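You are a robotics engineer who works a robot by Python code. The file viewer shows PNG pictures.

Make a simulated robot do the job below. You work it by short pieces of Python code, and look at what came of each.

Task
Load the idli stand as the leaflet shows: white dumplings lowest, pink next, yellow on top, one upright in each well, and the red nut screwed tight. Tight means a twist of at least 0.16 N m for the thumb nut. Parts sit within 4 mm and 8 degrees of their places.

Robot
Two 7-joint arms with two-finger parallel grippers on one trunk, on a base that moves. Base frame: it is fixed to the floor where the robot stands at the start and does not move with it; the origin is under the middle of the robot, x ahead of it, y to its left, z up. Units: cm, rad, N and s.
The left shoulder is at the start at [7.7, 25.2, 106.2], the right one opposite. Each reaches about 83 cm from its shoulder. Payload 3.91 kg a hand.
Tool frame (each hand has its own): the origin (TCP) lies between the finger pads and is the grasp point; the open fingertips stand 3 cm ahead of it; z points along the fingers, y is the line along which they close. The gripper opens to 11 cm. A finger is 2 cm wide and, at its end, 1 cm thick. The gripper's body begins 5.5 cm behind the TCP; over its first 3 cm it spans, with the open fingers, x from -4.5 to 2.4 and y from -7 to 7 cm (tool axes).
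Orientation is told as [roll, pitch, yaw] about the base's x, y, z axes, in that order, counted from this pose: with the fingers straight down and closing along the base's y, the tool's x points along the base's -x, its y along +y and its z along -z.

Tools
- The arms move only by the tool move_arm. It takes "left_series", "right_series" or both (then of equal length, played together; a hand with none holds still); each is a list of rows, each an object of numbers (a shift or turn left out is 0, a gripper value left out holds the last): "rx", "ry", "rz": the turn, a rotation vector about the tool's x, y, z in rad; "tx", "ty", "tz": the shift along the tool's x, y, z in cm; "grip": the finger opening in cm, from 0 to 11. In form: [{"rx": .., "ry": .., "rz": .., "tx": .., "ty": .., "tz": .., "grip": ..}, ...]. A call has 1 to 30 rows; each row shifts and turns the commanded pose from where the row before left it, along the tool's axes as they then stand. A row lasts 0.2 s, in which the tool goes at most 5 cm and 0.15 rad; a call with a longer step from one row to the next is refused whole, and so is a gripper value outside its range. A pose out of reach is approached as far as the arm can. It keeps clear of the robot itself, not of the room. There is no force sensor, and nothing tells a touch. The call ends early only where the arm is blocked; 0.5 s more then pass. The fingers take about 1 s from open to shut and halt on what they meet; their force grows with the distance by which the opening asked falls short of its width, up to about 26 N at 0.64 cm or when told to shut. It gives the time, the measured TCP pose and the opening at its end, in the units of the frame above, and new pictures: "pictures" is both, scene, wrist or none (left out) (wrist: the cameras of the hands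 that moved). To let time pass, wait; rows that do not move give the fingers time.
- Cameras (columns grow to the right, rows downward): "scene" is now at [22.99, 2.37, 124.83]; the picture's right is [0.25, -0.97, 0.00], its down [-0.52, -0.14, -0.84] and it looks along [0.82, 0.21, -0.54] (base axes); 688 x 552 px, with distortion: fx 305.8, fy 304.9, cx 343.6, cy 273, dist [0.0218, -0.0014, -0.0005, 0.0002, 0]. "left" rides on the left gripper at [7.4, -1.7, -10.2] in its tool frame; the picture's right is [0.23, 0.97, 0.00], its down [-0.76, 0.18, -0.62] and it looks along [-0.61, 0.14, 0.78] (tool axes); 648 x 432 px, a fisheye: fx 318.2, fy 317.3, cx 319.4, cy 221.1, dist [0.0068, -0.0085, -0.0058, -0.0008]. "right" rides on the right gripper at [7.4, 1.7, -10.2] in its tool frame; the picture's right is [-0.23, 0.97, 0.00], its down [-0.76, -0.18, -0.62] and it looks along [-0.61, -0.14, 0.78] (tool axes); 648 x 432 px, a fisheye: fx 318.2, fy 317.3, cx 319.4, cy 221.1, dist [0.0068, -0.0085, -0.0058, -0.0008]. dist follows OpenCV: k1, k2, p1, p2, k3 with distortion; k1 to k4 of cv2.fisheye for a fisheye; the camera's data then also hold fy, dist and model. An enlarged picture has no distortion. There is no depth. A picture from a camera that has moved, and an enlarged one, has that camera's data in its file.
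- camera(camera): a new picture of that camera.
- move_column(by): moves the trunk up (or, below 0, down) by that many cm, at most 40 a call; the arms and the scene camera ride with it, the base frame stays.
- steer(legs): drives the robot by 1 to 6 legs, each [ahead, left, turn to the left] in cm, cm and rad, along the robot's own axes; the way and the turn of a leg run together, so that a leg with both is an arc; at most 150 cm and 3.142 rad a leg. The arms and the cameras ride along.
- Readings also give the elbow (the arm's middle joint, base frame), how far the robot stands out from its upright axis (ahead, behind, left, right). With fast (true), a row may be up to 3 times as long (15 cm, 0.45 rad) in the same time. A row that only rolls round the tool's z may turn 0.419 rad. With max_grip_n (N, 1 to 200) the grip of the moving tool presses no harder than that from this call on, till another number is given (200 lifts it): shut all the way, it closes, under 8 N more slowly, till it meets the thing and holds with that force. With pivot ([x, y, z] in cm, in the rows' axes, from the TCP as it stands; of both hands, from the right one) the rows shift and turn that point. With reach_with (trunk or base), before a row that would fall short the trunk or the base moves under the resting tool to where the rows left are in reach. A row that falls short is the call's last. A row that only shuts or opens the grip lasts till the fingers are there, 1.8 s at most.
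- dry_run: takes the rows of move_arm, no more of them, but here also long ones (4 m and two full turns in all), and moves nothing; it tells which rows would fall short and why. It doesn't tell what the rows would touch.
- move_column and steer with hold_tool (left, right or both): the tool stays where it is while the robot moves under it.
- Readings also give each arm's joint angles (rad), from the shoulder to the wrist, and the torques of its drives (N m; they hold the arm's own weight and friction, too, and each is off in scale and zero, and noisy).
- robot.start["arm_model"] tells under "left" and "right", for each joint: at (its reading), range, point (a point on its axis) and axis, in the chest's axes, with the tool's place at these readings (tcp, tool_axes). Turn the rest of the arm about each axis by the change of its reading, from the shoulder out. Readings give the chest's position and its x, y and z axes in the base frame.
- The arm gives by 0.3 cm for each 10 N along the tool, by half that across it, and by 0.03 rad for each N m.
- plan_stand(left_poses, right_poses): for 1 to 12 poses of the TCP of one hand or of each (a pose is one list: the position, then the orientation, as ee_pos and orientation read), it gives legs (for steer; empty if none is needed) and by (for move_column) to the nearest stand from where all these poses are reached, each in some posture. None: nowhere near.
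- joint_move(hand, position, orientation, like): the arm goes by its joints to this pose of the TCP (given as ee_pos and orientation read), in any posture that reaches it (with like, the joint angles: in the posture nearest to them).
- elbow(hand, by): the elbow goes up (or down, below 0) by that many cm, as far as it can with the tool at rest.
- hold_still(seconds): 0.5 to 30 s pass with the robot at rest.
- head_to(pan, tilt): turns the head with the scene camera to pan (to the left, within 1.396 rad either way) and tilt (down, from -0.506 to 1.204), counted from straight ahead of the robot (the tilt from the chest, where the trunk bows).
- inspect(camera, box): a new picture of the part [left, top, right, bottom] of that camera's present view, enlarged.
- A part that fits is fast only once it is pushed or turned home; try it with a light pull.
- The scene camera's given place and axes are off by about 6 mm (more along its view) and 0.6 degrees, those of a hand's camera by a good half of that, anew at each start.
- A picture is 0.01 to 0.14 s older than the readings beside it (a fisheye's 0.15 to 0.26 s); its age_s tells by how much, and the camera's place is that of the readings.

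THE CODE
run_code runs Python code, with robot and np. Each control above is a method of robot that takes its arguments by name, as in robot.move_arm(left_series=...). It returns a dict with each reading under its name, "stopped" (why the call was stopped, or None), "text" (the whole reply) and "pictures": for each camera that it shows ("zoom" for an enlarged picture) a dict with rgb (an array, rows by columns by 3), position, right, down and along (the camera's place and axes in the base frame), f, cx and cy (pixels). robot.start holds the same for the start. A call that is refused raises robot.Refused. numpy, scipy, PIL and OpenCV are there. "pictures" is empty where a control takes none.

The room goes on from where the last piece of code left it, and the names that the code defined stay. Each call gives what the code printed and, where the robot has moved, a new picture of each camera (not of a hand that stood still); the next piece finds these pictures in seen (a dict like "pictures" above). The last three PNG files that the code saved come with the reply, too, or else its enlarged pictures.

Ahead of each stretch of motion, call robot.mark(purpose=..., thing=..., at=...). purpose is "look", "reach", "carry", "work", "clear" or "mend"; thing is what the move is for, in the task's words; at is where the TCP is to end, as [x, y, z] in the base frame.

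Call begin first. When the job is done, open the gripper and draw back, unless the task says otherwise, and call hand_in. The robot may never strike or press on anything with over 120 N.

Request:
begin()

```text
The code runs in /workdir/runs/start0.
time: 0.0
left_ee_pos: [31.01, 43.98, 113.66]
left_orientation: [-0.002, 0.0, -0.001]
left_grip_width: 10.98
left_joint angles: [1.0, 2.194, 0.016, 1.99, 2.306, -1.752, 0.353]
left_joint torques: [2.3, 9.05, 3.33, -3.2, 0.01, -0.02, -0.02]
left_elbow: [2.44, 52.1, 125.06]
right_ee_pos: [35.75, 7.06, 115.17]
right_orientation: [0.0, 0.001, 0.0]
right_grip_width: 11.01
right_joint angles: [2.536, -0.061, -1.112, 1.489, -1.168, 2.0, -1.407]
right_joint torques: [20.23, 2.21, 5.78, -3.18, 0.09, 0.12, 0.21]
right_elbow: [37.66, -20.42, 120.43]
trunk travel left (down, up): [-32.5, 18.9]
robot x, y, heading: [-0.13, 0.04, -0.003]
stands out: [44.6, 31.1, 60.0, 31.3]
chest position: [5.93, 0.04, 107.26]
chest axes: [[0.8457, 0.0, -0.5337], [0.0, 1.0, 0.0], [0.5337, 0.0, 0.8457]]
head pan, tilt: [0.255, 0.567]
at 0 s; pictures: scene, right, left
```

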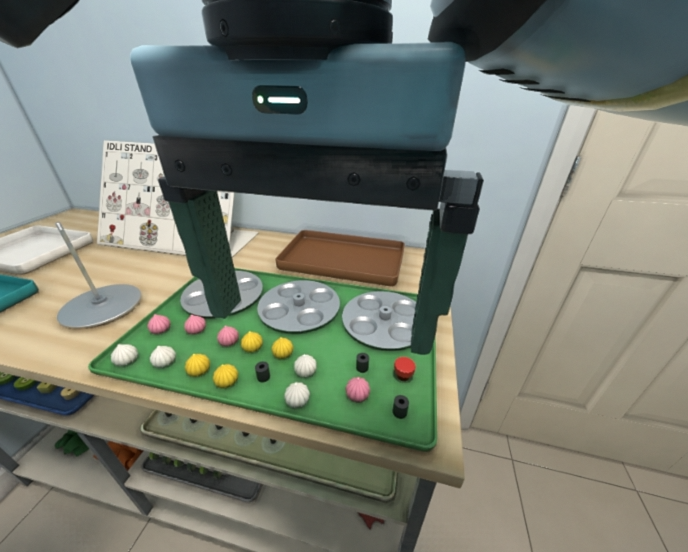

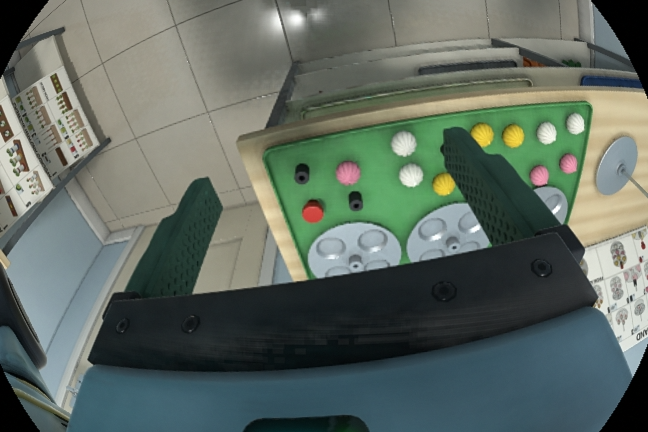

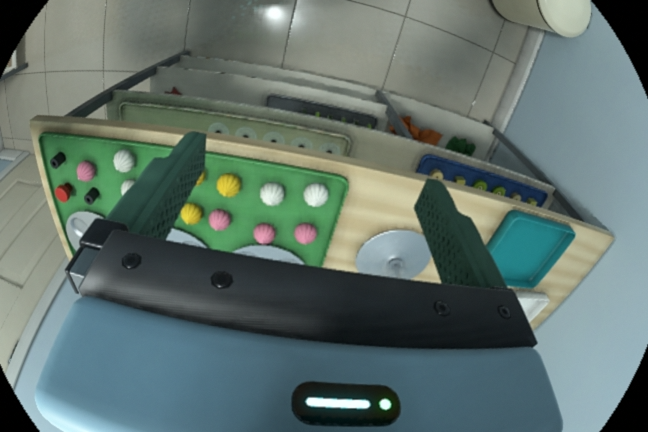

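```python
import json
from PIL import Image
print(robot.start.keys())
print(robot.start['text'])
print(robot.start['arm_model'])
for k,v in robot.start['pictures'].items():
    print(k,{a:b for a,b in v.items() if a!='rgb'})
r=robot.inspect(camera='scene',box=[90,130,250,260])
Image.fromarray(r['pictures']['zoom']['rgb']).save('a.png')
print({a:b for a,b in r['pictures']['zoom'].items() if a!='rgb'})
r=robot.inspect(camera='scene',box=[80,250,450,450])
Image.fromarray(r['pictures']['zoom']['rgb']).save('b.png')
r=robot.inspect(camera='scene',box=[30,200,180,340])
Image.fromarray(r['pictures']['zoom']['rgb']).save('c.png')
```

```text
dict_keys(['stopped', 'text', 'time', 'left_ee_pos', 'left_orientation', 'left_grip_width', 'left_joint angles', 'left_joint torques', 'left_elbow', 'right_ee_pos', 'right_orientation', 'right_grip_width', 'right_joint angles', 'right_joint torques', 'right_elbow', 'trunk travel left (down, up)', 'robot x, y, heading', 'stands out', 'chest position', 'chest axes', 'head pan, tilt', 'pictures', 'arm_model'])
time: 0.0
left_ee_pos: [31.01, 43.98, 113.66]
left_orientation: [-0.002, 0.0, -0.001]
left_grip_width: 10.98
left_joint angles: [1.0, 2.194, 0.016, 1.99, 2.306, -1.752, 0.353]
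left_joint torques: [2.3, 9.05, 3.33, -3.2, 0.01, -0.02, -0.02]
left_elbow: [2.44, 52.1, 125.06]
right_ee_pos: [35.75, 7.06, 115.17]
right_orientation: [0.0, 0.001, 0.0]
right_grip_width: 11.01
right_joint angles: [2.536, -0.061, -1.112, 1.489, -1.168, 2.0, -1.407]
right_joint torques: [20.23, 2.21, 5.78, -3.18, 0.09, 0.12, 0.21]
right_elbow: [37.66, -20.42, 120.43]
trunk travel left (down, up): [-32.5, 18.9]
robot x, y, heading: [-0.13, 0.04, -0.003]
stands out: [44.6, 31.1, 60.0, 31.3]
chest position: [5.93, 0.04, 107.26]
chest axes: [[0.8457, 0.0, -0.5337], [0.0, 1.0, 0.0], [0.5337, 0.0, 0.8457]]
head pan, tilt: [0.255, 0.567]
{'left': {'at': [0.99955, 2.19301, 0.01623, 1.98985, 2.30645, -1.75283, 0.35186], 'range': [[-1.15192, 2.96706], [-0.40143, 2.56563], [-2.56563, 2.56563], [0.03491, 2.51327], [-2.86234, 2.86234], [-2.00713, 2.00713], [-3.00197, 3.00197]], 'point': [[2.0, 18.2, 0.0], [2.0, 25.2, 0.0], [-2.9, 33.31, 3.15], [-12.73, 52.21, 13.03], [-6.71, 51.09, 21.29], [7.56, 44.0, 34.8], [10.5, 44.0, 30.15]], 'axis': [[0.0, -1.0, 0.0], [0.5407, 0.0, 0.8412], [0.4903, -0.8126, -0.3151], [0.6923, 0.5828, -0.4256], [-0.6832, 0.3393, -0.6466], [-0.2922, -0.9385, -0.1838], [-0.5345, 0.0009, 0.8452]], 'slides': [False, False, False, False, False, False, False], 'tcp': [17.72, 43.99, 18.74], 'tool_axes': [[-0.8452, 0.0006, -0.5345], [0.001, 1.0, -0.0005], [0.5345, -0.0009, -0.8452]]}, 'right': {'at': [2.53596, -0.06178, -1.1116, 1.48877, -1.16728, 2.0005, -1.40726], 'range': [[-1.15192, 2.96706], [-0.40143, 2.56563], [-2.56563, 2.56563], [0.03491, 2.51327], [-2.86234, 2.86234], [-2.00713, 2.00713], [-3.00197, 3.00197]], 'point': [[2.0, -18.2, 0.0], [2.0, -25.2, 0.0], [7.67, -24.58, 8.19], [19.72, -20.46, 27.93], [18.1, -11.68, 33.02], [10.83, 7.05, 38.73], [13.77, 7.05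, 34.08]], 'axis': [[0.0, -1.0, 0.0], [0.8221, 0.0, -0.5693], [0.5683, 0.0617, 0.8205], [-0.7214, -0.4424, 0.5328], [-0.3479, 0.8968, 0.2734], [-0.834, -0.1628, -0.5273], [0.5343, 0.0004, -0.8453]], 'slides': [False, False, False, False, False, False, False], 'tcp': [20.98, 7.06, 22.67], 'tool_axes': [[-0.8453, 0.0, -0.5343], [-0.0003, 1.0, 0.0003], [0.5343, 0.0004, -0.8453]]}}
scene {'position': array([ 22.99,   2.37, 124.83]), 'right': array([ 0.2516, -0.9678,  0.    ]), 'down': array([-0.5206, -0.1353, -0.843 ]), 'along': array([ 0.8159,  0.2121, -0.5379]), 'f': 305.8, 'cx': 343.6, 'cy': 273.0, 'fy': 304.9, 'dist': array([ 0.0218, -0.0014, -0.0005,  0.0002,  0.    ]), 'model': 'radial', 'age_s': 0.029}
right {'position': array([ 28.42,   8.71, 125.38]), 'right': array([ 2.279e-01,  9.737e-01, -2.000e-04]), 'down': array([ 0.7611, -0.178 ,  0.6238]), 'along': array([ 0.6073, -0.1423, -0.7816]), 'f': 318.2, 'cx': 319.4, 'cy': 221.1, 'fy': 317.3, 'dist': array([ 0.0068, -0.0085, -0.0058, -0.0008]), 'model': 'fisheye', 'age_s': 0.174}
left {'position': array([ 23.56,  42.33, 123.75]), 'right': array([-0.2256,  0.9742, -0.0016]), 'down': array([0.761 , 0.1772, 0.6241]), 'along': array([ 0.6083,  0.1395, -0.7814]), 'f': 318.2, 'cx': 319.4, 'cy': 221.1, 'fy': 317.3, 'dist': array([ 0.0068, -0.0085, -0.0058, -0.0008]), 'model': 'fisheye', 'age_s': 0.205}
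{'position': array([ 22.99,   2.37, 124.83]), 'right': array([ 0.2516, -0.9678,  0.    ]), 'down': array([-0.5206, -0.1353, -0.843 ]), 'along': array([ 0.8159,  0.2121, -0.5379]), 'f': 1292.0, 'cx': 1068.8, 'cy': 601.5, 'age_s': 0.029}
at 0 s; pictures: a.png, b.png, c.png
```

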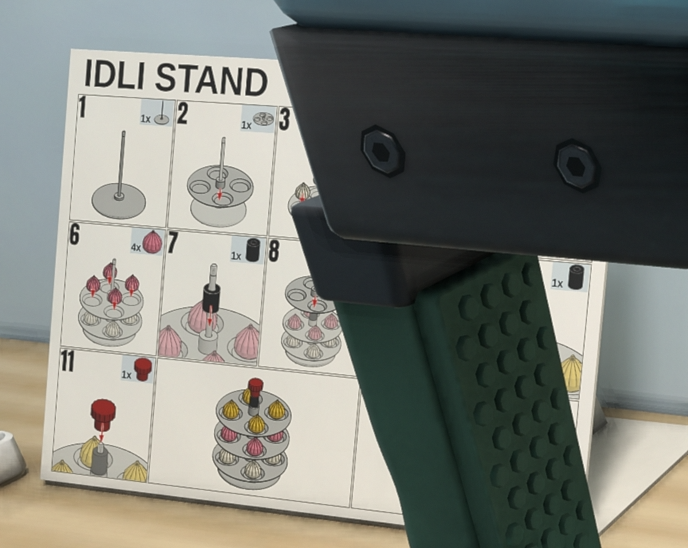

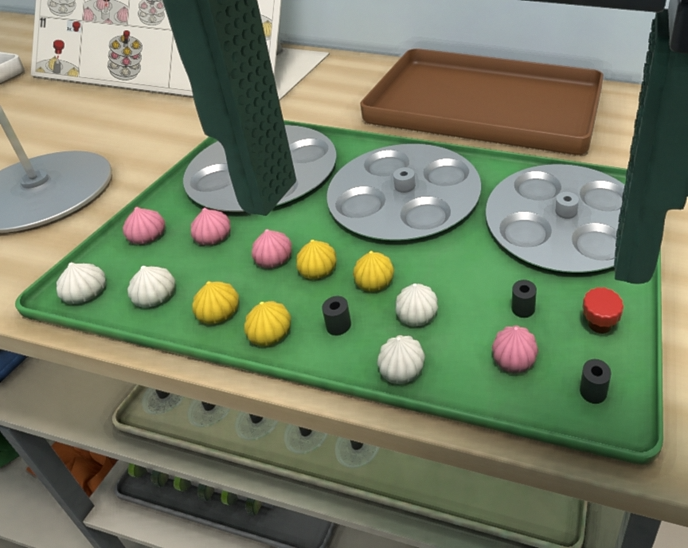

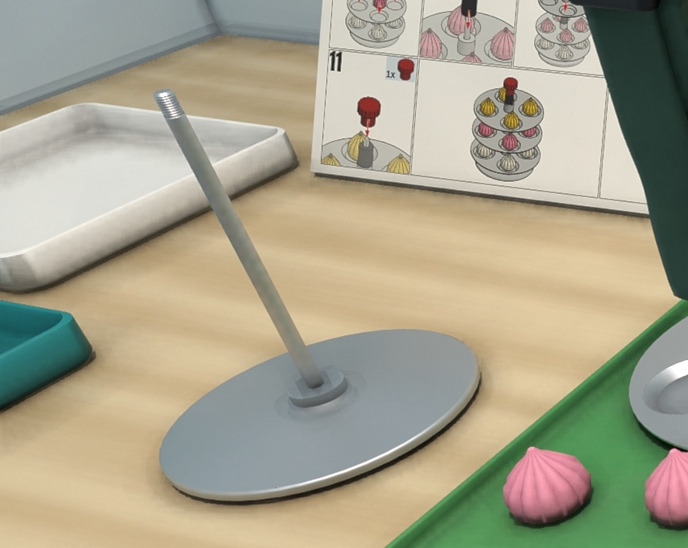

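```python
import cv2
from scipy.spatial.transform import Rotation as Rot
from scipy.optimize import least_squares
np.set_printoptions(precision=3,suppress=True,linewidth=160)
def Kof(p): return np.array([[p['f'],0,p['cx']],[0,p.get('fy',p['f']),p['cy']],[0,0,1.]])
def Rc(p):
    M=np.array([p['right'],p['down'],p['along']],float).T
    u,s,vt=np.linalg.svd(M); return u@vt
def ray(p,uv):
    uv=np.array(uv,float).reshape(-1,1,2)
    m=p.get('model')
    if m=='fisheye': n=cv2.fisheye.undistortPoints(uv,Kof(p),np.array(p['dist'],float))
    elif m=='radial': n=cv2.undistortPoints(uv,Kof(p),np.array(p['dist'],float))
    else: n=cv2.undistortPoints(uv,Kof(p),np.zeros(5))
    n=n.reshape(-1,2); d=np.c_[n,np.ones(len(n))]@Rc(p).T
    d/=np.linalg.norm(d,axis=1)[:,None]
    return d if len(d)>1 else d[0]
def proj(p,X):
    X=np.array(X,float).reshape(-1,3); c=(X-p['position'])@Rc(p)
    m=p.get('model')
    if m=='fisheye': uv=cv2.fisheye.projectPoints(c.reshape(-1,1,3),np.zeros(3),np.zeros(3),Kof(p),np.array(p['dist'],float))[0]
    elif m=='radial': uv=cv2.projectPoints(c,np.zeros(3),np.zeros(3),Kof(p),np.array(p['dist'],float))[0]
    else: uv=cv2.projectPoints(c,np.zeros(3),np.zeros(3),Kof(p),np.zeros(5))[0]
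    uv=uv.reshape(-1,2); return uv if len(uv)>1 else uv[0]
def onz(p,uv,z):
    d=np.atleast_2d(ray(p,uv)); t=(z-p['position'][2])/d[:,2]; X=p['position']+d*t[:,None]
    return X if len(X)>1 else X[0]
def tri(obs):
    A=np.zeros((3,3));b=np.zeros(3)
    for p,uv in obs:
        d=ray(p,uv);M=np.eye(3)-np.outer(d,d);A+=M;b+=M@p['position']
    X=np.linalg.solve(A,b)
    return X,[round(float(np.linalg.norm(np.cross(X-p['position'],ray(p,uv)))),2) for p,uv in obs]
def zoom(cam,box,name=None):
    p=robot.inspect(camera=cam,box=[int(b) for b in box])['pictures']['zoom']
    if name: Image.fromarray(p['rgb']).save(name)
    return p
S0=robot.start['pictures']
sc,L,R=S0['scene'],S0['left'],S0['right']
print('nut',tri([(sc,(404,365)),(R,(313,212)),(L,(63,193))]))
print('pink R',tri([(sc,(358,389)),(R,(348,173)),(L,(86,171))]))
print('white',tri([(sc,(297,394)),(R,(403,143)),(L,(124,160))]))
print('white L',tri([(sc,(124,354)),(R,(575,124)),(L,(316,194))]))
print('pink L',tri([(sc,(159,324)),(R,(568,163)),(L,(305,233))]))
print('base',tri([(sc,(99,299)),(R,(622,170)),(L,(396,264))]))
zl=zoom('left',[300,160,480,290],'a.png')
zr=zoom('right',[260,120,480,290],'b.png')
zr2=zoom('right',[460,90,648,260],'c.png')
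```

```text
nut (array([58.081,  1.146, 85.058]), [0.46, 0.48, 0.17])
pink R (array([52.842,  7.686, 83.916]), [0.24, 0.32, 0.09])
white (array([49.478, 16.461, 84.005]), [0.3, 0.31, 0.08])
white L (array([49.343, 47.675, 84.696]), [0.22, 0.26, 0.22])
pink L (array([57.135, 47.593, 84.667]), [0.24, 0.23, 0.16])
base (array([60.338, 64.871, 85.204]), [0.22, 0.32, 0.21])
at 0 s; pictures: a.png, b.png, c.png
```

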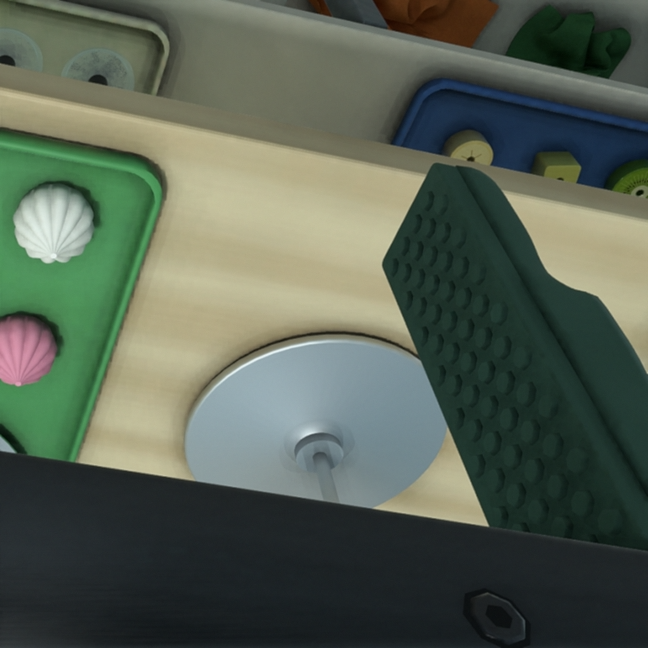

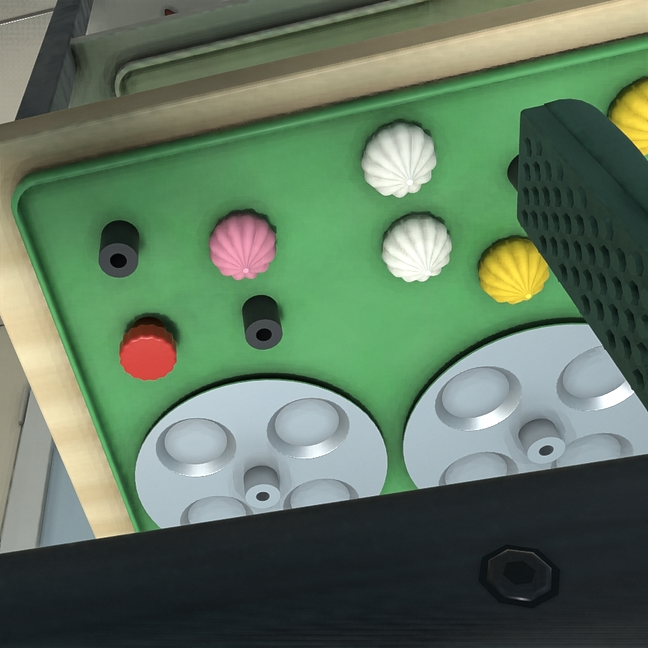

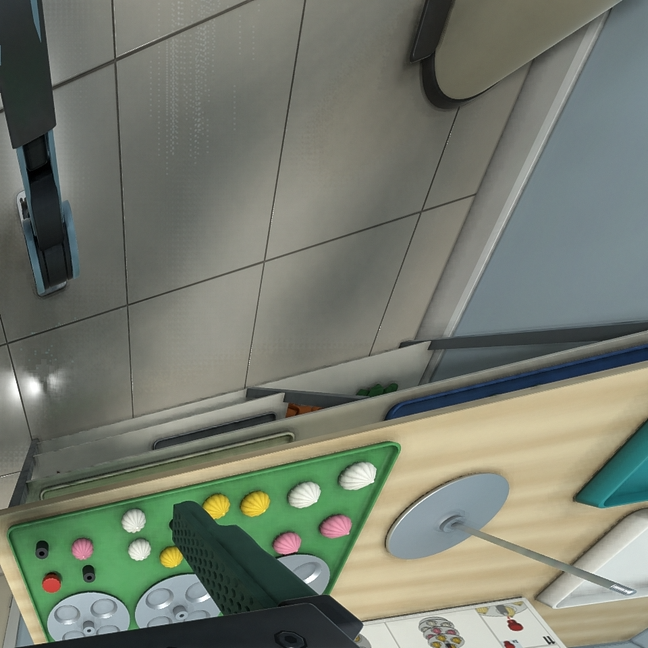

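```python
import time
print('wall/floor',onz(zr2,[(478,195),(415,338),(520,62)],0))
print('bin',onz(zr2,[(455,108),(423,70)],0))
print('table edge',onz(sc,[(462,480),(200,403),(10,358),(450,290)],83))
print('table edge L',onz(L,[(615,235),(32,120)],83))
print('plates',onz(sc,[(386,318),(299,305),(222,293)],84))
zc=zoom('scene',[30,200,180,340])
print('rod top',tri([(zc,(164,94)),(zr2,(634,592))]))
print('rod foot',tri([(zc,(315,384)),(zr2,(458,524)),(zl,(320,456))]))
print('leaflet',onz(sc,[(97,244),(228,258)],83))
print('teal',onz(sc,[(38,290),(30,280)],84), onz(L,[(513,210),(575,226),(530,288)],85))
z=zoom('left',[440,0,648,140],'a.png')
z=zoom('scene',[330,270,450,430],'b.png')
```

```text
wall/floor [[ 18.146 128.36    0.   ]
 [ 47.432 127.801  -0.   ]
 [ -1.362 125.001   0.   ]]
bin [[  1.884 114.116   0.   ]
 [ -5.355 103.834   0.   ]]
table edge [[44.317 -7.063 83.   ]
 [45.352 30.696 83.   ]
 [45.083 68.104 83.   ]
 [85.518 -7.016 83.   ]]
table edge L [[ 42.835 122.773  83.   ]
 [ 44.349  -5.608  83.   ]]
plates [[70.708  5.95  84.   ]
 [70.225 24.468 84.   ]
 [69.947 42.773 84.   ]]
rod top (array([ 62.05 ,  67.668, 101.245]), [0.18, 0.18])
rod foot (array([60.105, 64.639, 85.684]), [0.17, 0.34, 0.22])
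leaflet [[83.529 93.061 83.   ]
 [85.874 51.521 83.   ]]
teal [[60.749 82.977 84.   ]
 [63.358 88.977 84.   ]] [[ 43.756  81.225  85.   ]
 [ 43.139 100.375  85.   ]
 [ 62.106 101.669  85.   ]]
at 0 s; pictures: a.png, b.png
```

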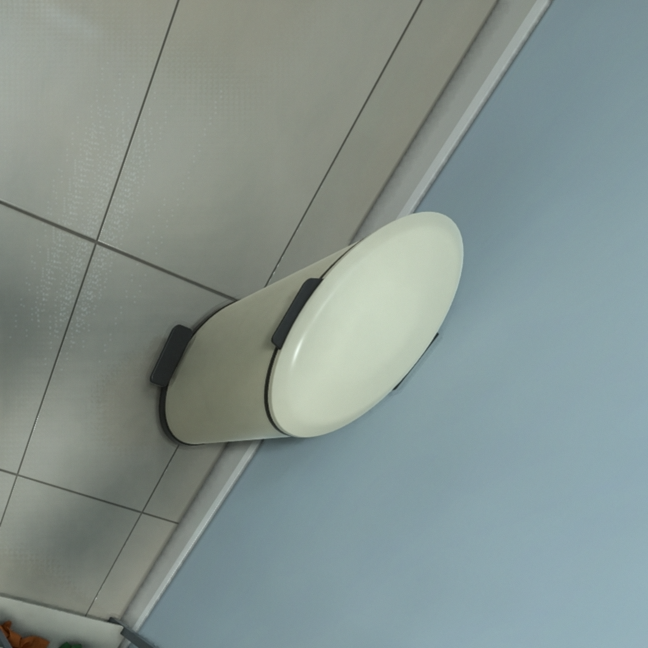

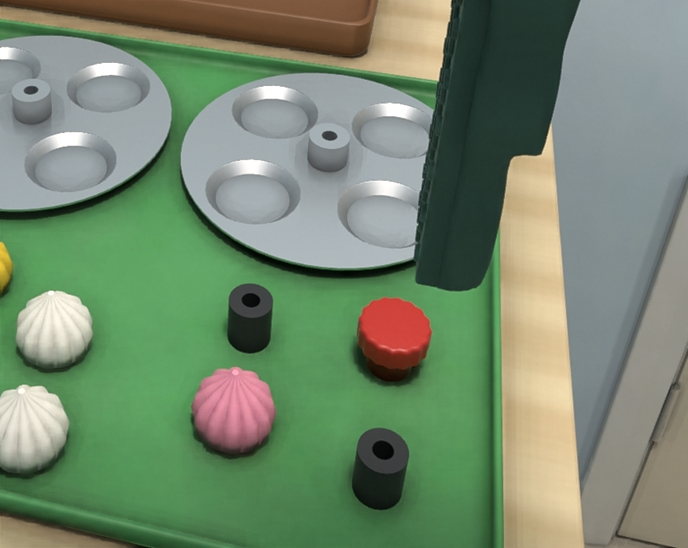

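```python
AM=robot.start['arm_model']
R0=np.diag([-1.,1,-1])
def o2R(o): return Rot.from_euler('xyz',o).as_matrix()@R0
def R2o(M): return Rot.from_matrix(M@R0.T).as_euler('xyz')
def Rz(a): return Rot.from_euler('z',a,degrees=True).as_matrix()
def Ry(a): return Rot.from_euler('y',a,degrees=True).as_matrix()
def HR(az,tilt,up=False):
    "fingers point toward azimuth az (deg), tilted from straight down; up: camera on the upper side"
    M=Rz(az)@Ry(-tilt)@R0
    return M@Rz(180) if up else M
def fk(hand,q,chest):
    m=AM[hand];Rm=np.eye(3);t=np.zeros(3);pts=[];axs=[]
    for i in range(7):
        a=np.array(m['axis'][i]);a=a/np.linalg.norm(a);p=np.array(m['point'][i])
        pts.append(Rm@p+t);axs.append(Rm@a)
        Ri=Rot.from_rotvec(a*(q[i]-m['at'][i])).as_matrix()
        t=Rm@(p-Ri@p)+t;Rm=Rm@Ri
    cp,cR=chest
    return cp+cR@(Rm@np.array(m['tcp'])+t), cR@Rm@np.array(m['tool_axes']).T, np.array(pts)@cR.T+cp, np.array(axs)@cR.T
def chest_of(s): return np.array(s['chest position']),np.array(s['chest axes']).T
def ik(hand,P,M,chest,q0,it=60):
    rg=np.array(AM[hand]['range']);q=np.array(q0,float);mid=rg.mean(1);hw=(rg[:,1]-rg[:,0])/2
    for k in range(it):
        p,m,pts,ax=fk(hand,q,chest)
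        e=np.r_[(P-p)/30,Rot.from_matrix(M@m.T).as_rotvec()]
        J=np.vstack([np.cross(ax,p-pts).T/30,ax.T])
        Jp=J.T@np.linalg.inv(J@J.T+1e-3*np.eye(6))
        g=-((q-mid)/hw)**5*0.3 if k<it-10 else 0*q
        dq=Jp@e+(np.eye(7)-Jp@J)@g
        dq*=min(1,0.3/max(np.abs(dq).max(),1e-9))
        q=np.clip(q+dq,rg[:,0]+.02,rg[:,1]-.02)
    p,m,pts,ax=fk(hand,q,chest)
    return q,np.linalg.norm(P-p),np.linalg.norm(Rot.from_matrix(M@m.T).as_rotvec()),pts
st=robot.start
ch0=chest_of(st)
for h in('left','right'):
    p,m,pts,ax=fk(h,st[h+'_joint angles'],ch0);print(p,R2o(m));print(pts);print(np.linalg.norm(pts[3]-pts[1]),np.linalg.norm(pts[5]-pts[3]),np.linalg.norm(p-pts[5]))
rng=np.random.default_rng(0)
def study(hand,P,M,chest,n=8):
    rg=np.array(AM[hand]['range']);out=[]
    for k in range(n):
        q0=st[hand+'_joint angles'] if k==0 else rng.uniform(rg[:,0],rg[:,1])
        q,e,er,pts=ik(hand,np.array(P,float),M,chest,q0)
        if e<.1 and er<.01:
            mg=np.minimum(q-rg[:,0],rg[:,1]-q).min()
            out.append((mg,q,pts[3],k))
    return out
ch=(ch0[0]+[8,48,0],ch0[1])
T={'plate1 pick':([69,42,86.5],HR(25,55,1)),'plate3 pick':([69,6,86.5],HR(-10,55,1)),'thread top':([59,64,108],HR(40,55,1)),'thread bot':([59,64,87],HR(40,55,1)),
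'spacer':([49,0,87],HR(-30,55,1)),'dump':([49,26,87],HR(0,20)),'dumpL':([49,47,87],HR(30,20)),
'w177':([55,65,88],HR(-3,22)),'w267':([60,60,88],HR(87,22)),'w357':([65,64,88],HR(137,22)),'w87':([60,70,88],HR(-53,22)),'nut':([60,65,106],HR(0,0))}
for k,(P,M) in T.items():
    print(k)
    for o in sorted(study('right',P,M,ch),key=lambda o:-o[0])[:3]: print('   ',round(o[0],2),o[1],o[2],o[3])
```

```text
[ 30.921  44.036 113.67 ] [ 0.    -0.002  0.001]
[[  7.621  18.24  106.193]
 [  7.621  25.24  106.193]
 [  5.153  33.344 111.478]
 [  2.099  52.231 125.095]
 [ 11.598  51.112 128.868]
 [ 30.879  44.027 132.675]
 [ 30.89   44.032 127.173]]
33.411240958014325 30.871673435597604 19.00434833443388
[ 35.805   7.087 115.233] [ 0.001 -0.001 -0.001]
[[  7.621 -18.16  106.193]
 [  7.621 -25.16  106.193]
 [ 16.788 -24.548 110.093]
 [ 37.517 -20.445 120.357]
 [ 38.868 -11.665 125.526]
 [ 35.779   7.068 134.232]
 [ 35.787   7.07  128.73 ]]
33.415553968536784 30.862288071592328 18.99900383144292
plate1 pick
    0.61 [ 1.844  0.595 -1.486  1.9    0.496 -1.007 -2.033] [43.713  6.666 98.08 ] 3
    0.61 [ 1.674  0.568 -1.277  1.9    0.476 -1.08  -2.192] [42.536  7.369 93.829] 6
    0.21 [ 1.782  0.588 -1.41   1.9   -2.652  1.033  1.051] [43.316  6.833 96.529] 0
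plate3 pick
    0.49 [-0.425  2.077  0.533  1.926  0.408 -0.711 -1.377] [ 31.635  -5.521 113.66 ] 2
    0.45 [-0.387  2.112  0.469  1.926  0.389 -0.694 -1.316] [ 32.069  -4.983 114.671] 4
    0.23 [ 1.642  1.246 -1.254  1.926 -2.629  0.931  1.176] [ 27.806  -7.791 100.727] 5
thread top
    0.47 [ 2.367  0.069 -1.419  1.733 -2.147  1.193  1.115] [ 48.02   23.491 114.348] 6
    0.47 [ 2.367  0.069 -1.419  1.733 -2.147  1.193  1.115] [ 48.021  23.491 114.345] 0
    0.46 [ 2.325  0.062 -1.377  1.733 -2.173  1.23   1.088] [ 48.302  23.712 113.107] 7
thread bot
    0.21 [ 2.015  0.071 -1.705  1.778 -2.648  1.061  1.337] [ 48.746  23.437 101.837] 4
    0.21 [ 2.008  0.072 -1.698  1.778 -2.65   1.064  1.329] [ 48.719  23.41  101.628] 0
    0.21 [ 2.005  0.073 -1.695  1.778 -2.65   1.066  1.326] [ 48.706  23.398 101.536] 7
spacer
    0.02 [-0.135  1.115  0.543  2.489 -2.822  1.319  1.194] [ 9.078 -7.73  94.396] 2
    0.02 [ 1.034 -0.328  0.95   2.489 -0.079 -1.637  2.492] [31.817 31.263 78.205] 5
    0.02 [ 1.029 -0.325  0.946  2.489 -0.077 -1.638  2.497] [31.708 31.169 78.114] 6
dump
    0.05 [-0.407  2.265  0.848  2.462 -1.895  1.119 -1.54 ] [ 35.735  -1.29  117.583] 6
    0.05 [-0.405  2.266  0.846  2.462 -1.894  1.117 -1.539] [ 35.734  -1.269 117.628] 3
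    0.05 [ 2.093  1.025 -1.58   2.462 -1.965  1.514 -1.692] [ 35.45   -4.043 105.352] 7
dumpL
    0.33 [ 2.206  0.377 -1.683  2.188 -1.907  1.371 -1.805] [ 47.603  13.36  108.172] 0
    0.32 [ 2.132  0.383 -1.614  2.188  1.207 -1.44   1.311] [ 47.615  13.198 106.022] 3
w177
    0.13 [ 2.147 -0.267 -1.602  1.37   1.209 -1.586  1.692] [ 46.923  34.532 106.523] 5
    0.13 [ 2.181 -0.269 -1.635  1.37   1.249 -1.553  1.704] [ 46.882  34.576 107.474] 1
    0.13 [ 2.182 -0.269 -1.636  1.37   1.251 -1.552  1.705] [ 46.88   34.578 107.511] 6
w267
    0.45 [ 1.981  0.045 -1.382  1.375  1.467 -1.342 -0.22 ] [ 48.7    24.299 101.688] 1
    0.08 [ 1.988  0.046 -1.39   1.375 -1.667  1.335  2.922] [ 48.725  24.27  101.867] 7
w357
w87
nut
at 0 s; pictures: none, as the robot has not moved
```

```python
def tcp_for(tip,M,back=2.3): return np.array(tip,float)-M[:,2]*back
QR=np.array([1.9,0.5,-1.5,1.9,0.6,-1.1,0]);QL=np.array([1.9,0.5,1.5,1.9,-0.6,-1.1,0])
def best(hand,P,M,chest):
    rg=np.array(AM[hand]['range']);out=[]
    for j7 in(-2,0,2):
        q0=(QR if hand=='right' else QL).copy();q0[6]=j7
        q,e,er,pts=ik(hand,np.array(P,float),M,chest,q0,40)
        if e<.1 and er<.01: out.append((np.minimum(q-rg[:,0],rg[:,1]-q).min(),q,pts[3]))
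    return max(out,key=lambda o:o[0]) if out else None
TT={'plate1':('right',[70,42.8,85.5],HR(15,55,1)),'plate3':('right',[70.7,6,85.5],HR(-15,55,1)),'thr top':('right',[60,65,106],HR(35,55,1)),'thr bot':('right',[60,65,86],HR(35,55,1)),
'spacerA':('right',[49,0,85],HR(-20,55,1)),'spacerB':('right',[58,7,85],HR(-10,55,1)),'white':('right',[49.5,16.5,84],HR(0,25)),'yel':('right',[49,26,84],HR(0,10)),
'w225':('right',[56.7,61.7,86],HR(45,25)),'w315':('right',[63.3,61.7,86],HR(90,25)),'y45':('right',[63.3,68.3,98],HR(30,10)),'nut':('right',[60,65,104],HR(0,0)),
'Lw':('left',[49.3,40,84],HR(-30,25)),'Lp':('left',[57,41,84],HR(-30,25)),'w135':('left',[56.7,68.3,86],HR(-45,25)),'w45':('left',[63.3,68.3,86],HR(-90,25))}
for off in([7,56,0],[7,56,8]):
    print(off);ch=(ch0[0]+off,ch0[1])
    for k,(h,tip,M) in TT.items():
        o=best(h,tcp_for(tip,M),M,ch)
        print('  ',k,None if o is None else (round(o[0],2),o[1].round(2),o[2].round(0)))
r=robot.plan_stand(right_poses=[list(tcp_for(t,M))+list(R2o(M)) for k,(h,t,M) in TT.items() if h=='right'],left_poses=[list(tcp_for(t,M))+list(R2o(M)) for k,(h,t,M) in TT.items() if h=='left'])
print(r['text'])
```

```text
[7, 56, 0]
   plate1 (np.float64(0.53), array([ 1.93,  0.75, -1.58,  1.98,  0.47, -1.05, -1.87]), array([ 40.,  10., 101.]))
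   plate3 (np.float64(0.73), array([ 1.83,  1.31, -1.46,  1.78,  0.59, -0.8 , -1.98]), array([ 26.,  -1., 103.]))
   thr top (np.float64(0.57), array([ 2.32,  0.28, -1.38,  1.94,  0.97, -1.28, -1.98]), array([ 47.,  25., 113.]))
   thr bot (np.float64(0.53), array([ 1.98,  0.29, -1.66,  1.98,  0.45, -1.15, -1.8 ]), array([ 47.,  24., 101.]))
   spacerA (np.float64(0.22), array([ 1.42,  1.97, -1.4 ,  2.29,  0.19, -0.61, -1.48]), array([  7.,  -1., 113.]))
   spacerB (np.float64(0.32), array([ 1.64,  1.68, -1.41,  2.19,  0.43, -0.71, -1.83]), array([ 14.,  -3., 107.]))
   white (np.float64(0.14), array([ 1.74,  1.61, -1.29,  2.37,  1.17, -1.17,  0.85]), array([ 16.,  -3., 106.]))
   yel (np.float64(0.19), array([ 1.97,  1.24, -1.43,  2.32,  1.37, -1.51,  1.08]), array([ 28.,   0., 104.]))
   w225 (np.float64(0.66), array([ 2.06,  0.28, -1.51,  1.85,  1.2 , -1.32,  0.82]), array([ 47.,  25., 104.]))
   w315 (np.float64(0.62), array([ 2.  ,  0.22, -1.4 ,  1.37,  1.61, -1.29, -0.46]), array([ 48.,  26., 102.]))
   y45 (np.float64(0.23), array([ 2.35, -0.17, -1.47,  0.99,  1.61, -1.6 ,  0.65]), array([ 46.,  40., 113.]))
   nut (np.float64(0.21), array([ 2.49, -0.16, -1.49,  0.93,  1.85, -1.79,  1.14]), array([ 45.,  39., 118.]))
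   Lw None
   Lp (np.float64(0.2), array([ 1.54, -0.2 , -1.05,  1.56,  0.54, -1.79,  0.75]), array([42., 72., 90.]))
   w135 None
   w45 None
[7, 56, 8]
   plate1 (np.float64(0.63), array([ 1.77,  0.72, -1.62,  1.88,  0.27, -0.96, -1.79]), array([ 40.,  11., 104.]))
   plate3 (np.float64(0.83), array([ 1.68,  1.25, -1.5 ,  1.68,  0.36, -0.69, -1.78]), array([ 27.,   0., 108.]))
   thr top (np.float64(0.51), array([ 2.2 ,  0.29, -1.51,  2.  ,  0.77, -1.22, -1.88]), array([ 47.,  24., 117.]))
   thr bot (np.float64(0.63), array([ 1.79,  0.28, -1.71,  1.89,  0.25, -1.07, -1.8 ]), array([ 45.,  24., 103.]))
   spacerA (np.float64(0.34), array([ 1.39,  1.81, -1.58,  2.18, -0.18, -0.66, -1.19]), array([ 11.,  -2., 118.]))
   spacerB (np.float64(0.43), array([ 1.47,  1.57, -1.48,  2.08,  0.07, -0.66, -1.53]), array([ 17.,  -2., 113.]))
   white (np.float64(0.21), array([ 1.56,  1.55, -1.39,  2.31,  0.92, -1.  ,  0.95]), array([ 18.,  -2., 113.]))
   yel (np.float64(0.24), array([ 1.75,  1.21, -1.46,  2.28,  1.15, -1.38,  1.09]), array([ 28.,   1., 109.]))
   w225 (np.float64(0.68), array([ 1.88,  0.27, -1.56,  1.81,  1.01, -1.26,  0.8 ]), array([ 46.,  25., 106.]))
   w315 (np.float64(0.62), array([ 1.88,  0.22, -1.45,  1.33,  1.52, -1.18, -0.51]), array([ 47.,  27., 106.]))
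   y45 (np.float64(0.26), array([ 2.21, -0.14, -1.52,  1.08,  1.5 , -1.51,  0.71]), array([ 47.,  39., 117.]))
   nut (np.float64(0.29), array([ 2.35, -0.11, -1.54,  1.09,  1.76, -1.68,  1.21]), array([ 47.,  37., 121.]))
   Lw (np.float64(0.1), array([ 1.06, -0.3 , -1.  ,  1.7 ,  0.05, -1.83,  0.56]), array([31., 69., 88.]))
   Lp (np.float64(0.18), array([ 1.31, -0.22, -1.  ,  1.5 ,  0.3 , -1.68,  0.6 ]), array([37., 72., 92.]))
   w135 (np.float64(0.21), array([ 1.07,  0.39, -0.53,  2.09,  0.72, -1.8 ,  0.06]), array([32., 93., 88.]))
   w45 None
legs: [[15.0, 60.0, 0.0]]
by: 10.0
at 0 s; pictures: scene
```

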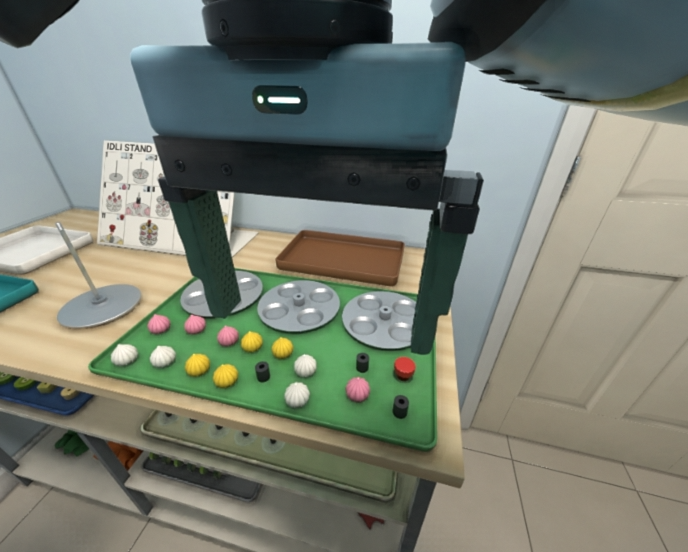

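```python
ch=(ch0[0]+[7,56,8],ch0[1])
for k,(h,tip,M) in TT.items():
    if h=='left':
        print(k)
        for o in sorted(study('left',tcp_for(tip,M),M,ch,20),key=lambda o:-o[0])[:7]: print('   ',round(o[0],2),o[1].round(2),o[2].round(0),o[3])
```

```text
Lw
    0.31 [ 1.75 -0.09 -1.57  1.7   0.78 -1.51  1.25] [ 45.  75. 102.] 12
    0.31 [ 1.72 -0.09 -1.54  1.7   0.75 -1.54  1.22] [ 45.  75. 101.] 2
    0.31 [ 1.81 -0.1  -1.62  1.7   0.83 -1.47  1.29] [ 46.  75. 103.] 18
    0.28 [ 2.02 -0.12 -1.8   1.7  -2.16  1.29 -1.71] [ 47.  74. 110.] 3
    0.27 [ 2.04 -0.13 -1.82  1.7  -2.14  1.27 -1.69] [ 47.  74. 110.] 16
    0.26 [ 1.42 -0.14 -1.29  1.7   0.48 -1.72  0.96] [40. 74. 94.] 11
Lp
    0.34 [ 1.83 -0.06 -1.57  1.5   0.89 -1.35  1.08] [ 46.  76. 104.] 4
    0.34 [ 1.79 -0.06 -1.53  1.5   0.85 -1.38  1.06] [ 46.  76. 103.] 8
    0.34 [ 1.77 -0.06 -1.51  1.5   0.83 -1.4   1.04] [ 46.  76. 103.] 5
    0.34 [ 1.74 -0.07 -1.47  1.5   0.8  -1.43  1.02] [ 45.  76. 102.] 13
    0.33 [ 1.73 -0.07 -1.46  1.5   0.79 -1.44  1.01] [ 45.  76. 101.] 11
    0.32 [ 2.03 -0.08 -1.79  1.5  -2.08  1.17 -1.93] [ 47.  76. 110.] 9
    0.32 [ 2.04 -0.09 -1.8   1.5  -2.07  1.17 -1.93] [ 47.  76. 110.] 14
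w135
    0.42 [ 2.02  0.8  -1.73  2.09 -2.01  1.04 -2.53] [ 40. 103. 111.] 10
    0.42 [ 2.01  0.8  -1.72  2.09 -2.01  1.04 -2.53] [ 40. 103. 111.] 14
    0.42 [ 2.    0.8  -1.7   2.09 -2.01  1.05 -2.54] [ 40. 103. 110.] 5
    0.42 [ 1.77  0.8  -1.42  2.09  1.08 -1.21  0.52] [ 38. 103. 106.] 2
    0.42 [ 1.88  0.81 -1.56  2.09  1.11 -1.13  0.56] [ 39. 103. 108.] 6
    0.42 [ 1.47  0.73 -1.06  2.09  0.99 -1.42  0.39] [ 36. 101.  99.] 1
    0.12 [-0.75  2.45  0.97  2.09  1.19 -0.75  0.77] [ 41. 101. 119.] 11
w45
    0.71 [ 1.75  0.64 -1.27  1.57  1.55 -1.3  -0.73] [ 41.  99. 104.] 3
    0.7 [ 1.74  0.64 -1.25  1.57  1.54 -1.31 -0.73] [ 41.  99. 104.] 13
    0.67 [ 1.71  0.63 -1.21  1.57  1.52 -1.33 -0.74] [ 41.  99. 103.] 7
    0.62 [ 2.03  0.66 -1.68  1.57 -1.36  1.06  2.38] [ 42.  99. 111.] 10
    0.61 [ 1.99  0.67 -1.62  1.57 -1.39  1.1   2.39] [ 42.  99. 110.] 19
    0.61 [ 1.98  0.67 -1.61  1.57 -1.4   1.1   2.39] [ 42.  99. 110.] 5
    0.6 [ 1.72  0.63 -1.22  1.57 -1.62  1.33  2.41] [ 41.  99. 104.] 17
at 0 s; pictures: none, as the robot has not moved
```

```python
QL=QR.copy()
robot.mark(purpose='reach',thing='first plate',at=[68,42,95])
s=robot.move_column(by=8)
print(s['text'])
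```

```text
time: 1.5
left_ee_pos: [31.05, 43.97, 121.57]
left_orientation: [0.0, 0.001, 0.0]
left_grip_width: 10.98
left_joint angles: [0.803, 2.087, 0.155, 1.958, 2.246, -1.824, 0.426]
left_joint torques: [3.43, 9.99, 3.66, -3.07, 0.11, -0.1, -0.07]
left_elbow: [3.45, 54.16, 131.02]
right_ee_pos: [36.01, 7.06, 123.17]
right_orientation: [0.0, 0.002, 0.0]
right_grip_width: 11.01
right_joint angles: [2.424, -0.063, -1.121, 1.445, -1.192, 2.011, -1.457]
right_joint torques: [21.05, 2.13, 5.56, -3.16, 0.08, 0.13, 0.23]
right_elbow: [36.29, -20.48, 128.03]
trunk travel left (down, up): [-40.5, 10.9]
robot x, y, heading: [-0.12, 0.04, -0.003]
stands out: [43.8, 28.9, 61.7, 31.3]
chest position: [4.57, -0.02, 115.15]
chest axes: [[0.8964, 0.0, -0.4433], [0.0, 1.0, 0.0], [0.4433, 0.0, 0.8964]]
head pan, tilt: [0.255, 0.569]
at 2 s; pictures: scene, right, left
```

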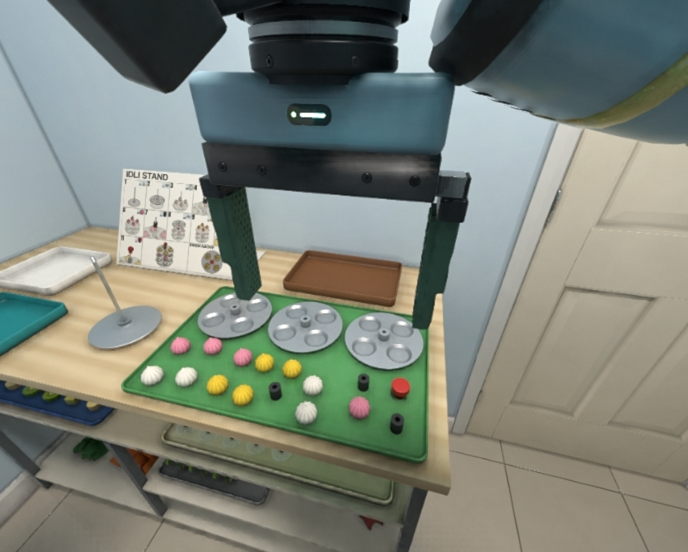

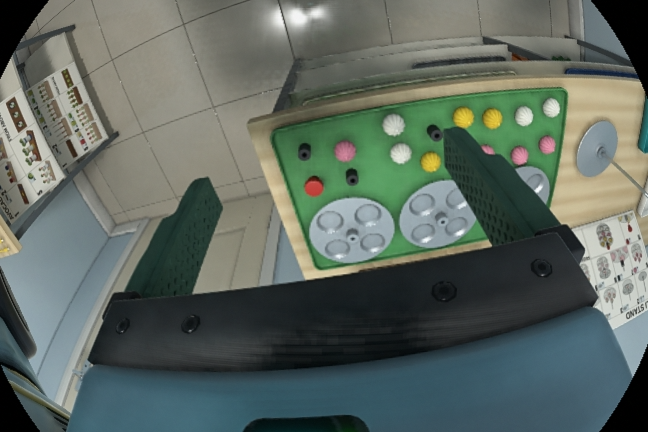

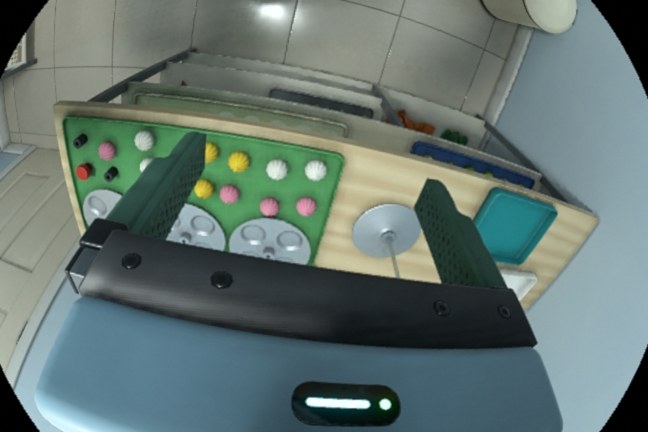

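```python
P1=dict(seen)
z=zoom('scene',[110,160,250,285],'a.png')
Z1=dict(sc_tray=zoom('scene',[190,280,430,440],'b.png'),r_tray=zoom('right',[280,120,450,275],'c.png'),sc_stand=zoom('scene',[70,245,180,355]),
 l_stand=zoom('left',[340,190,440,290]),r_stand=zoom('right',[565,105,648,205]),l_tray=zoom('left',[190,135,340,275]))
```

```text
at 2 s; pictures: a.png, b.png, c.png
```

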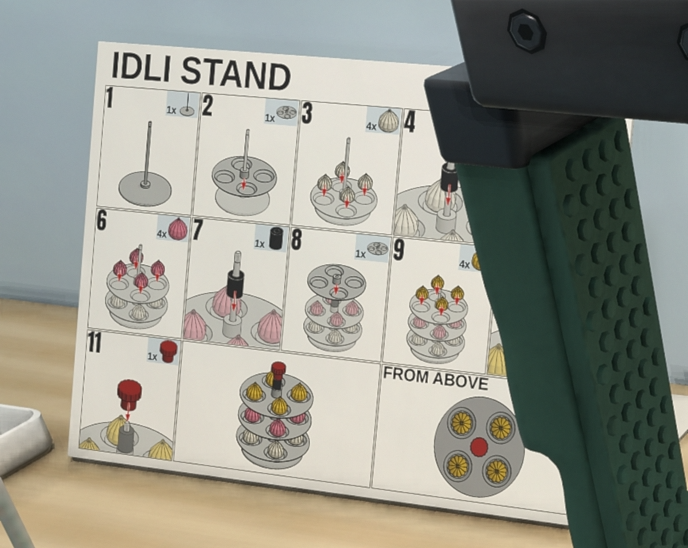

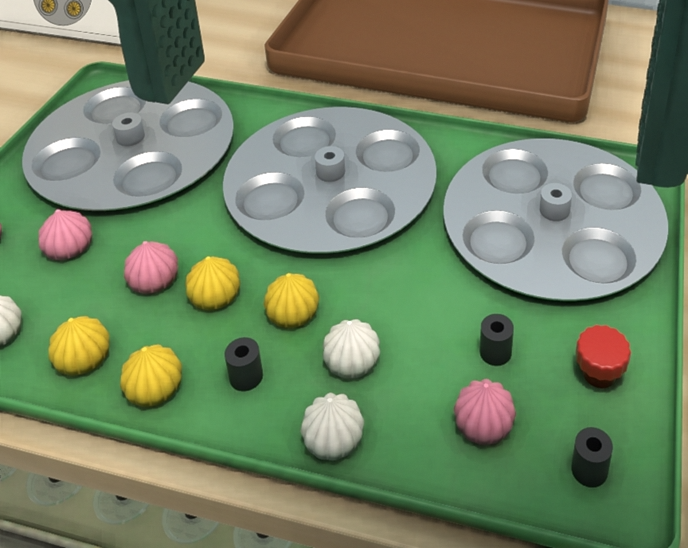

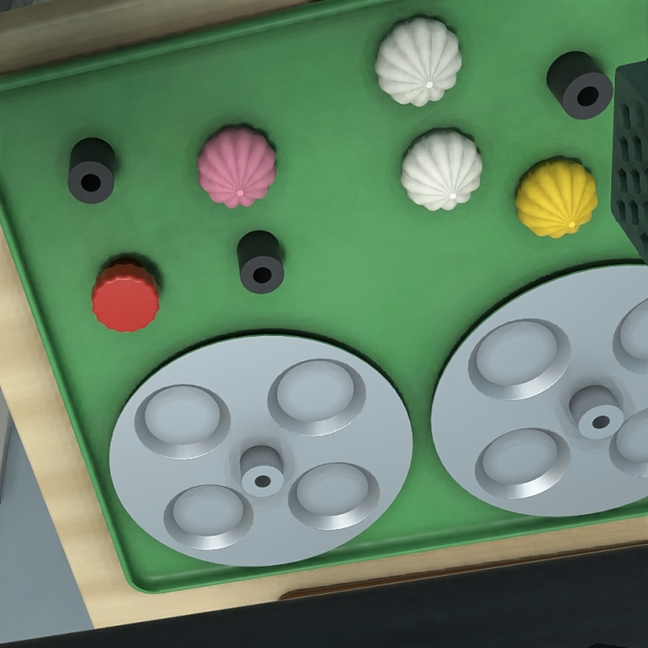

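```python
s=robot.steer(legs=[[8.5,56,0]])
print(s['text'])
```

```text
time: 7.3
left_ee_pos: [39.94, 100.49, 121.7]
left_orientation: [0.001, -0.003, -0.007]
left_grip_width: 10.98
left_joint angles: [0.803, 2.089, 0.157, 1.955, 2.246, -1.824, 0.424]
left_joint torques: [3.05, 10.07, 3.42, -3.04, -0.01, -0.04, -0.01]
left_elbow: [12.35, 110.67, 131.18]
right_ee_pos: [44.57, 63.42, 123.22]
right_orientation: [0.0, 0.001, -0.007]
right_grip_width: 11.01
right_joint angles: [2.426, -0.063, -1.119, 1.445, -1.192, 2.011, -1.456]
right_joint torques: [20.47, 2.93, 4.91, -3.11, 0.16, 0.11, 0.2]
right_elbow: [44.56, 35.9, 128.19]
trunk travel left (down, up): [-40.5, 10.9]
robot x, y, heading: [8.45, 56.94, -0.013]
stands out: [43.7, 28.9, 61.7, 31.3]
chest position: [13.16, 56.77, 115.1]
chest axes: [[0.8966, -0.007, -0.4428], [0.0077, 1.0, -0.0002], [0.4428, -0.0032, 0.8966]]
head pan, tilt: [0.255, 0.567]
at 7 s; pictures: scene, right, left
```

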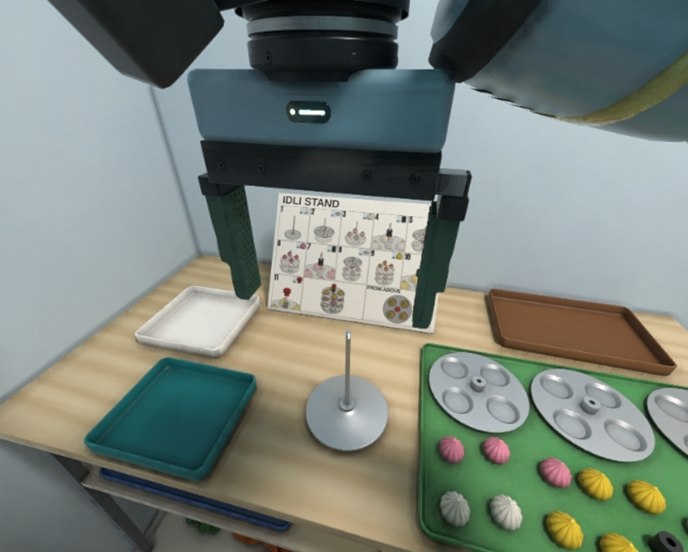

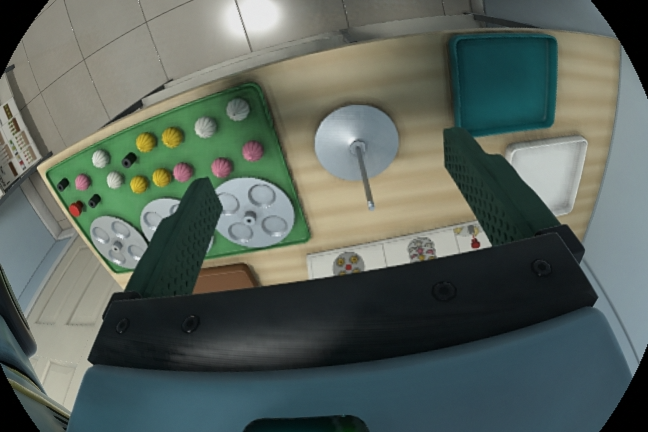

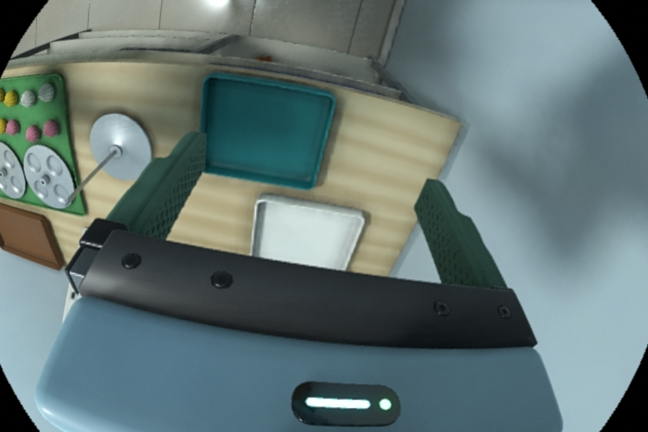

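```python
P2=dict(seen);S2=s
z=zoom('scene',[265,190,440,335],'a.png')
Z2=dict(sc_stand=zoom('scene',[270,322,430,455],'b.png'),r_stand=zoom('right',[300,100,420,220],'c.png'))
Z2['l_stand']=zoom('left',[55,105,165,215])
Z2['sc_tray']=zoom('scene',[420,340,688,552])
Z2['r_trayL']=zoom('right',[130,90,310,270])
Z2['r_trayR']=zoom('right',[45,130,185,270])
Z2['l_tray']=zoom('left',[0,80,90,215])
```

```text
at 7 s; pictures: a.png, b.png, c.png
```

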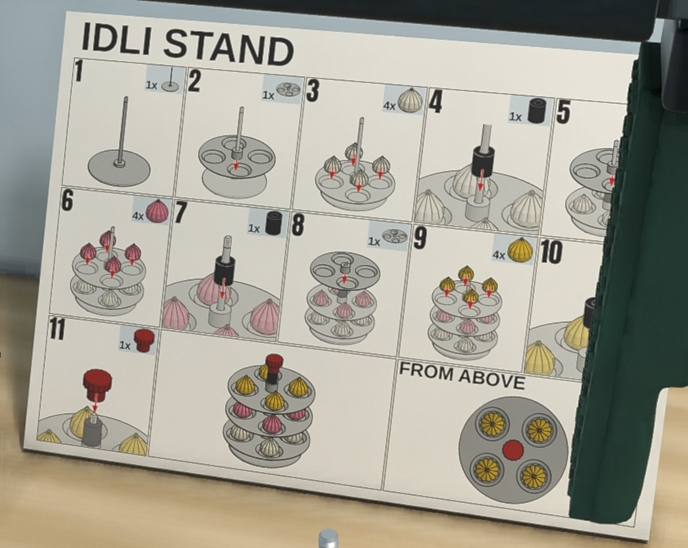

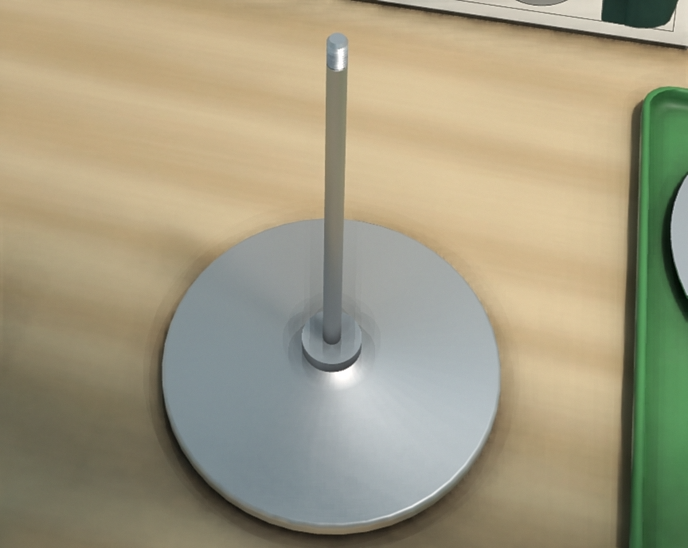

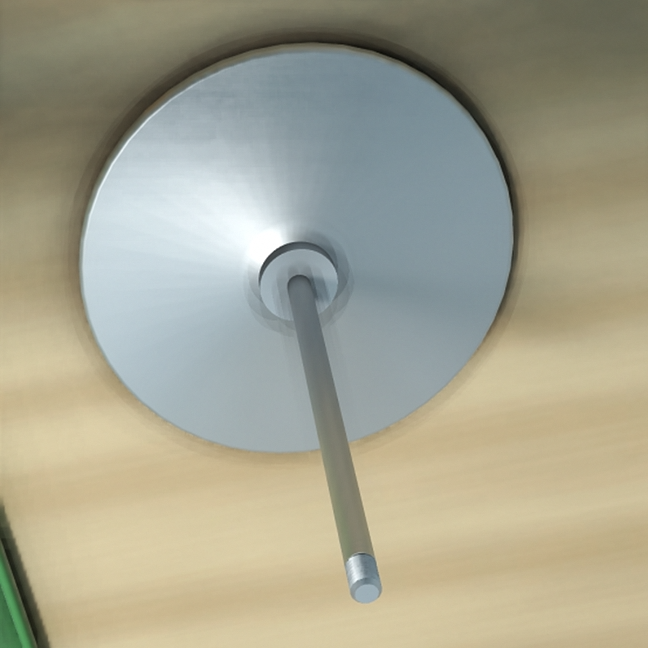

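```python
def sv(p,n): Image.fromarray(p['rgb'] if isinstance(p,dict) else p).save(n)
sv(Z2['l_stand'],'a.png');sv(Z2['sc_tray'],'b.png');sv(Z2['r_trayL'],'c.png')
for k,v in Z2.items(): print(k,v['f'],v['cx'],v['cy'],v['along'],v['position'])
```

```text
sc_stand 1266.0 317.7 -203.2 [ 0.818  0.206 -0.538] [ 28.98  58.91 133.4 ]
r_stand 1571.4 103.7 653.4 [ 0.605 -0.147 -0.783] [ 37.22  65.12 133.52]
l_stand 990.7 1169.7 591.8 [ 0.609  0.135 -0.782] [ 32.56  98.71 131.76]
sc_tray 799.5 -193.2 -171.9 [ 0.818  0.206 -0.538] [ 28.98  58.91 133.4 ]
r_trayL 929.1 675.2 476.0 [ 0.605 -0.147 -0.783] [ 37.22  65.12 133.52]
r_trayR 833.6 1022.5 405.6 [ 0.605 -0.147 -0.783] [ 37.22  65.12 133.52]
l_tray 647.2 1216.3 600.9 [ 0.609  0.135 -0.782] [ 32.56  98.71 131.76]
at 7 s; pictures: a.png, b.png, c.png
```

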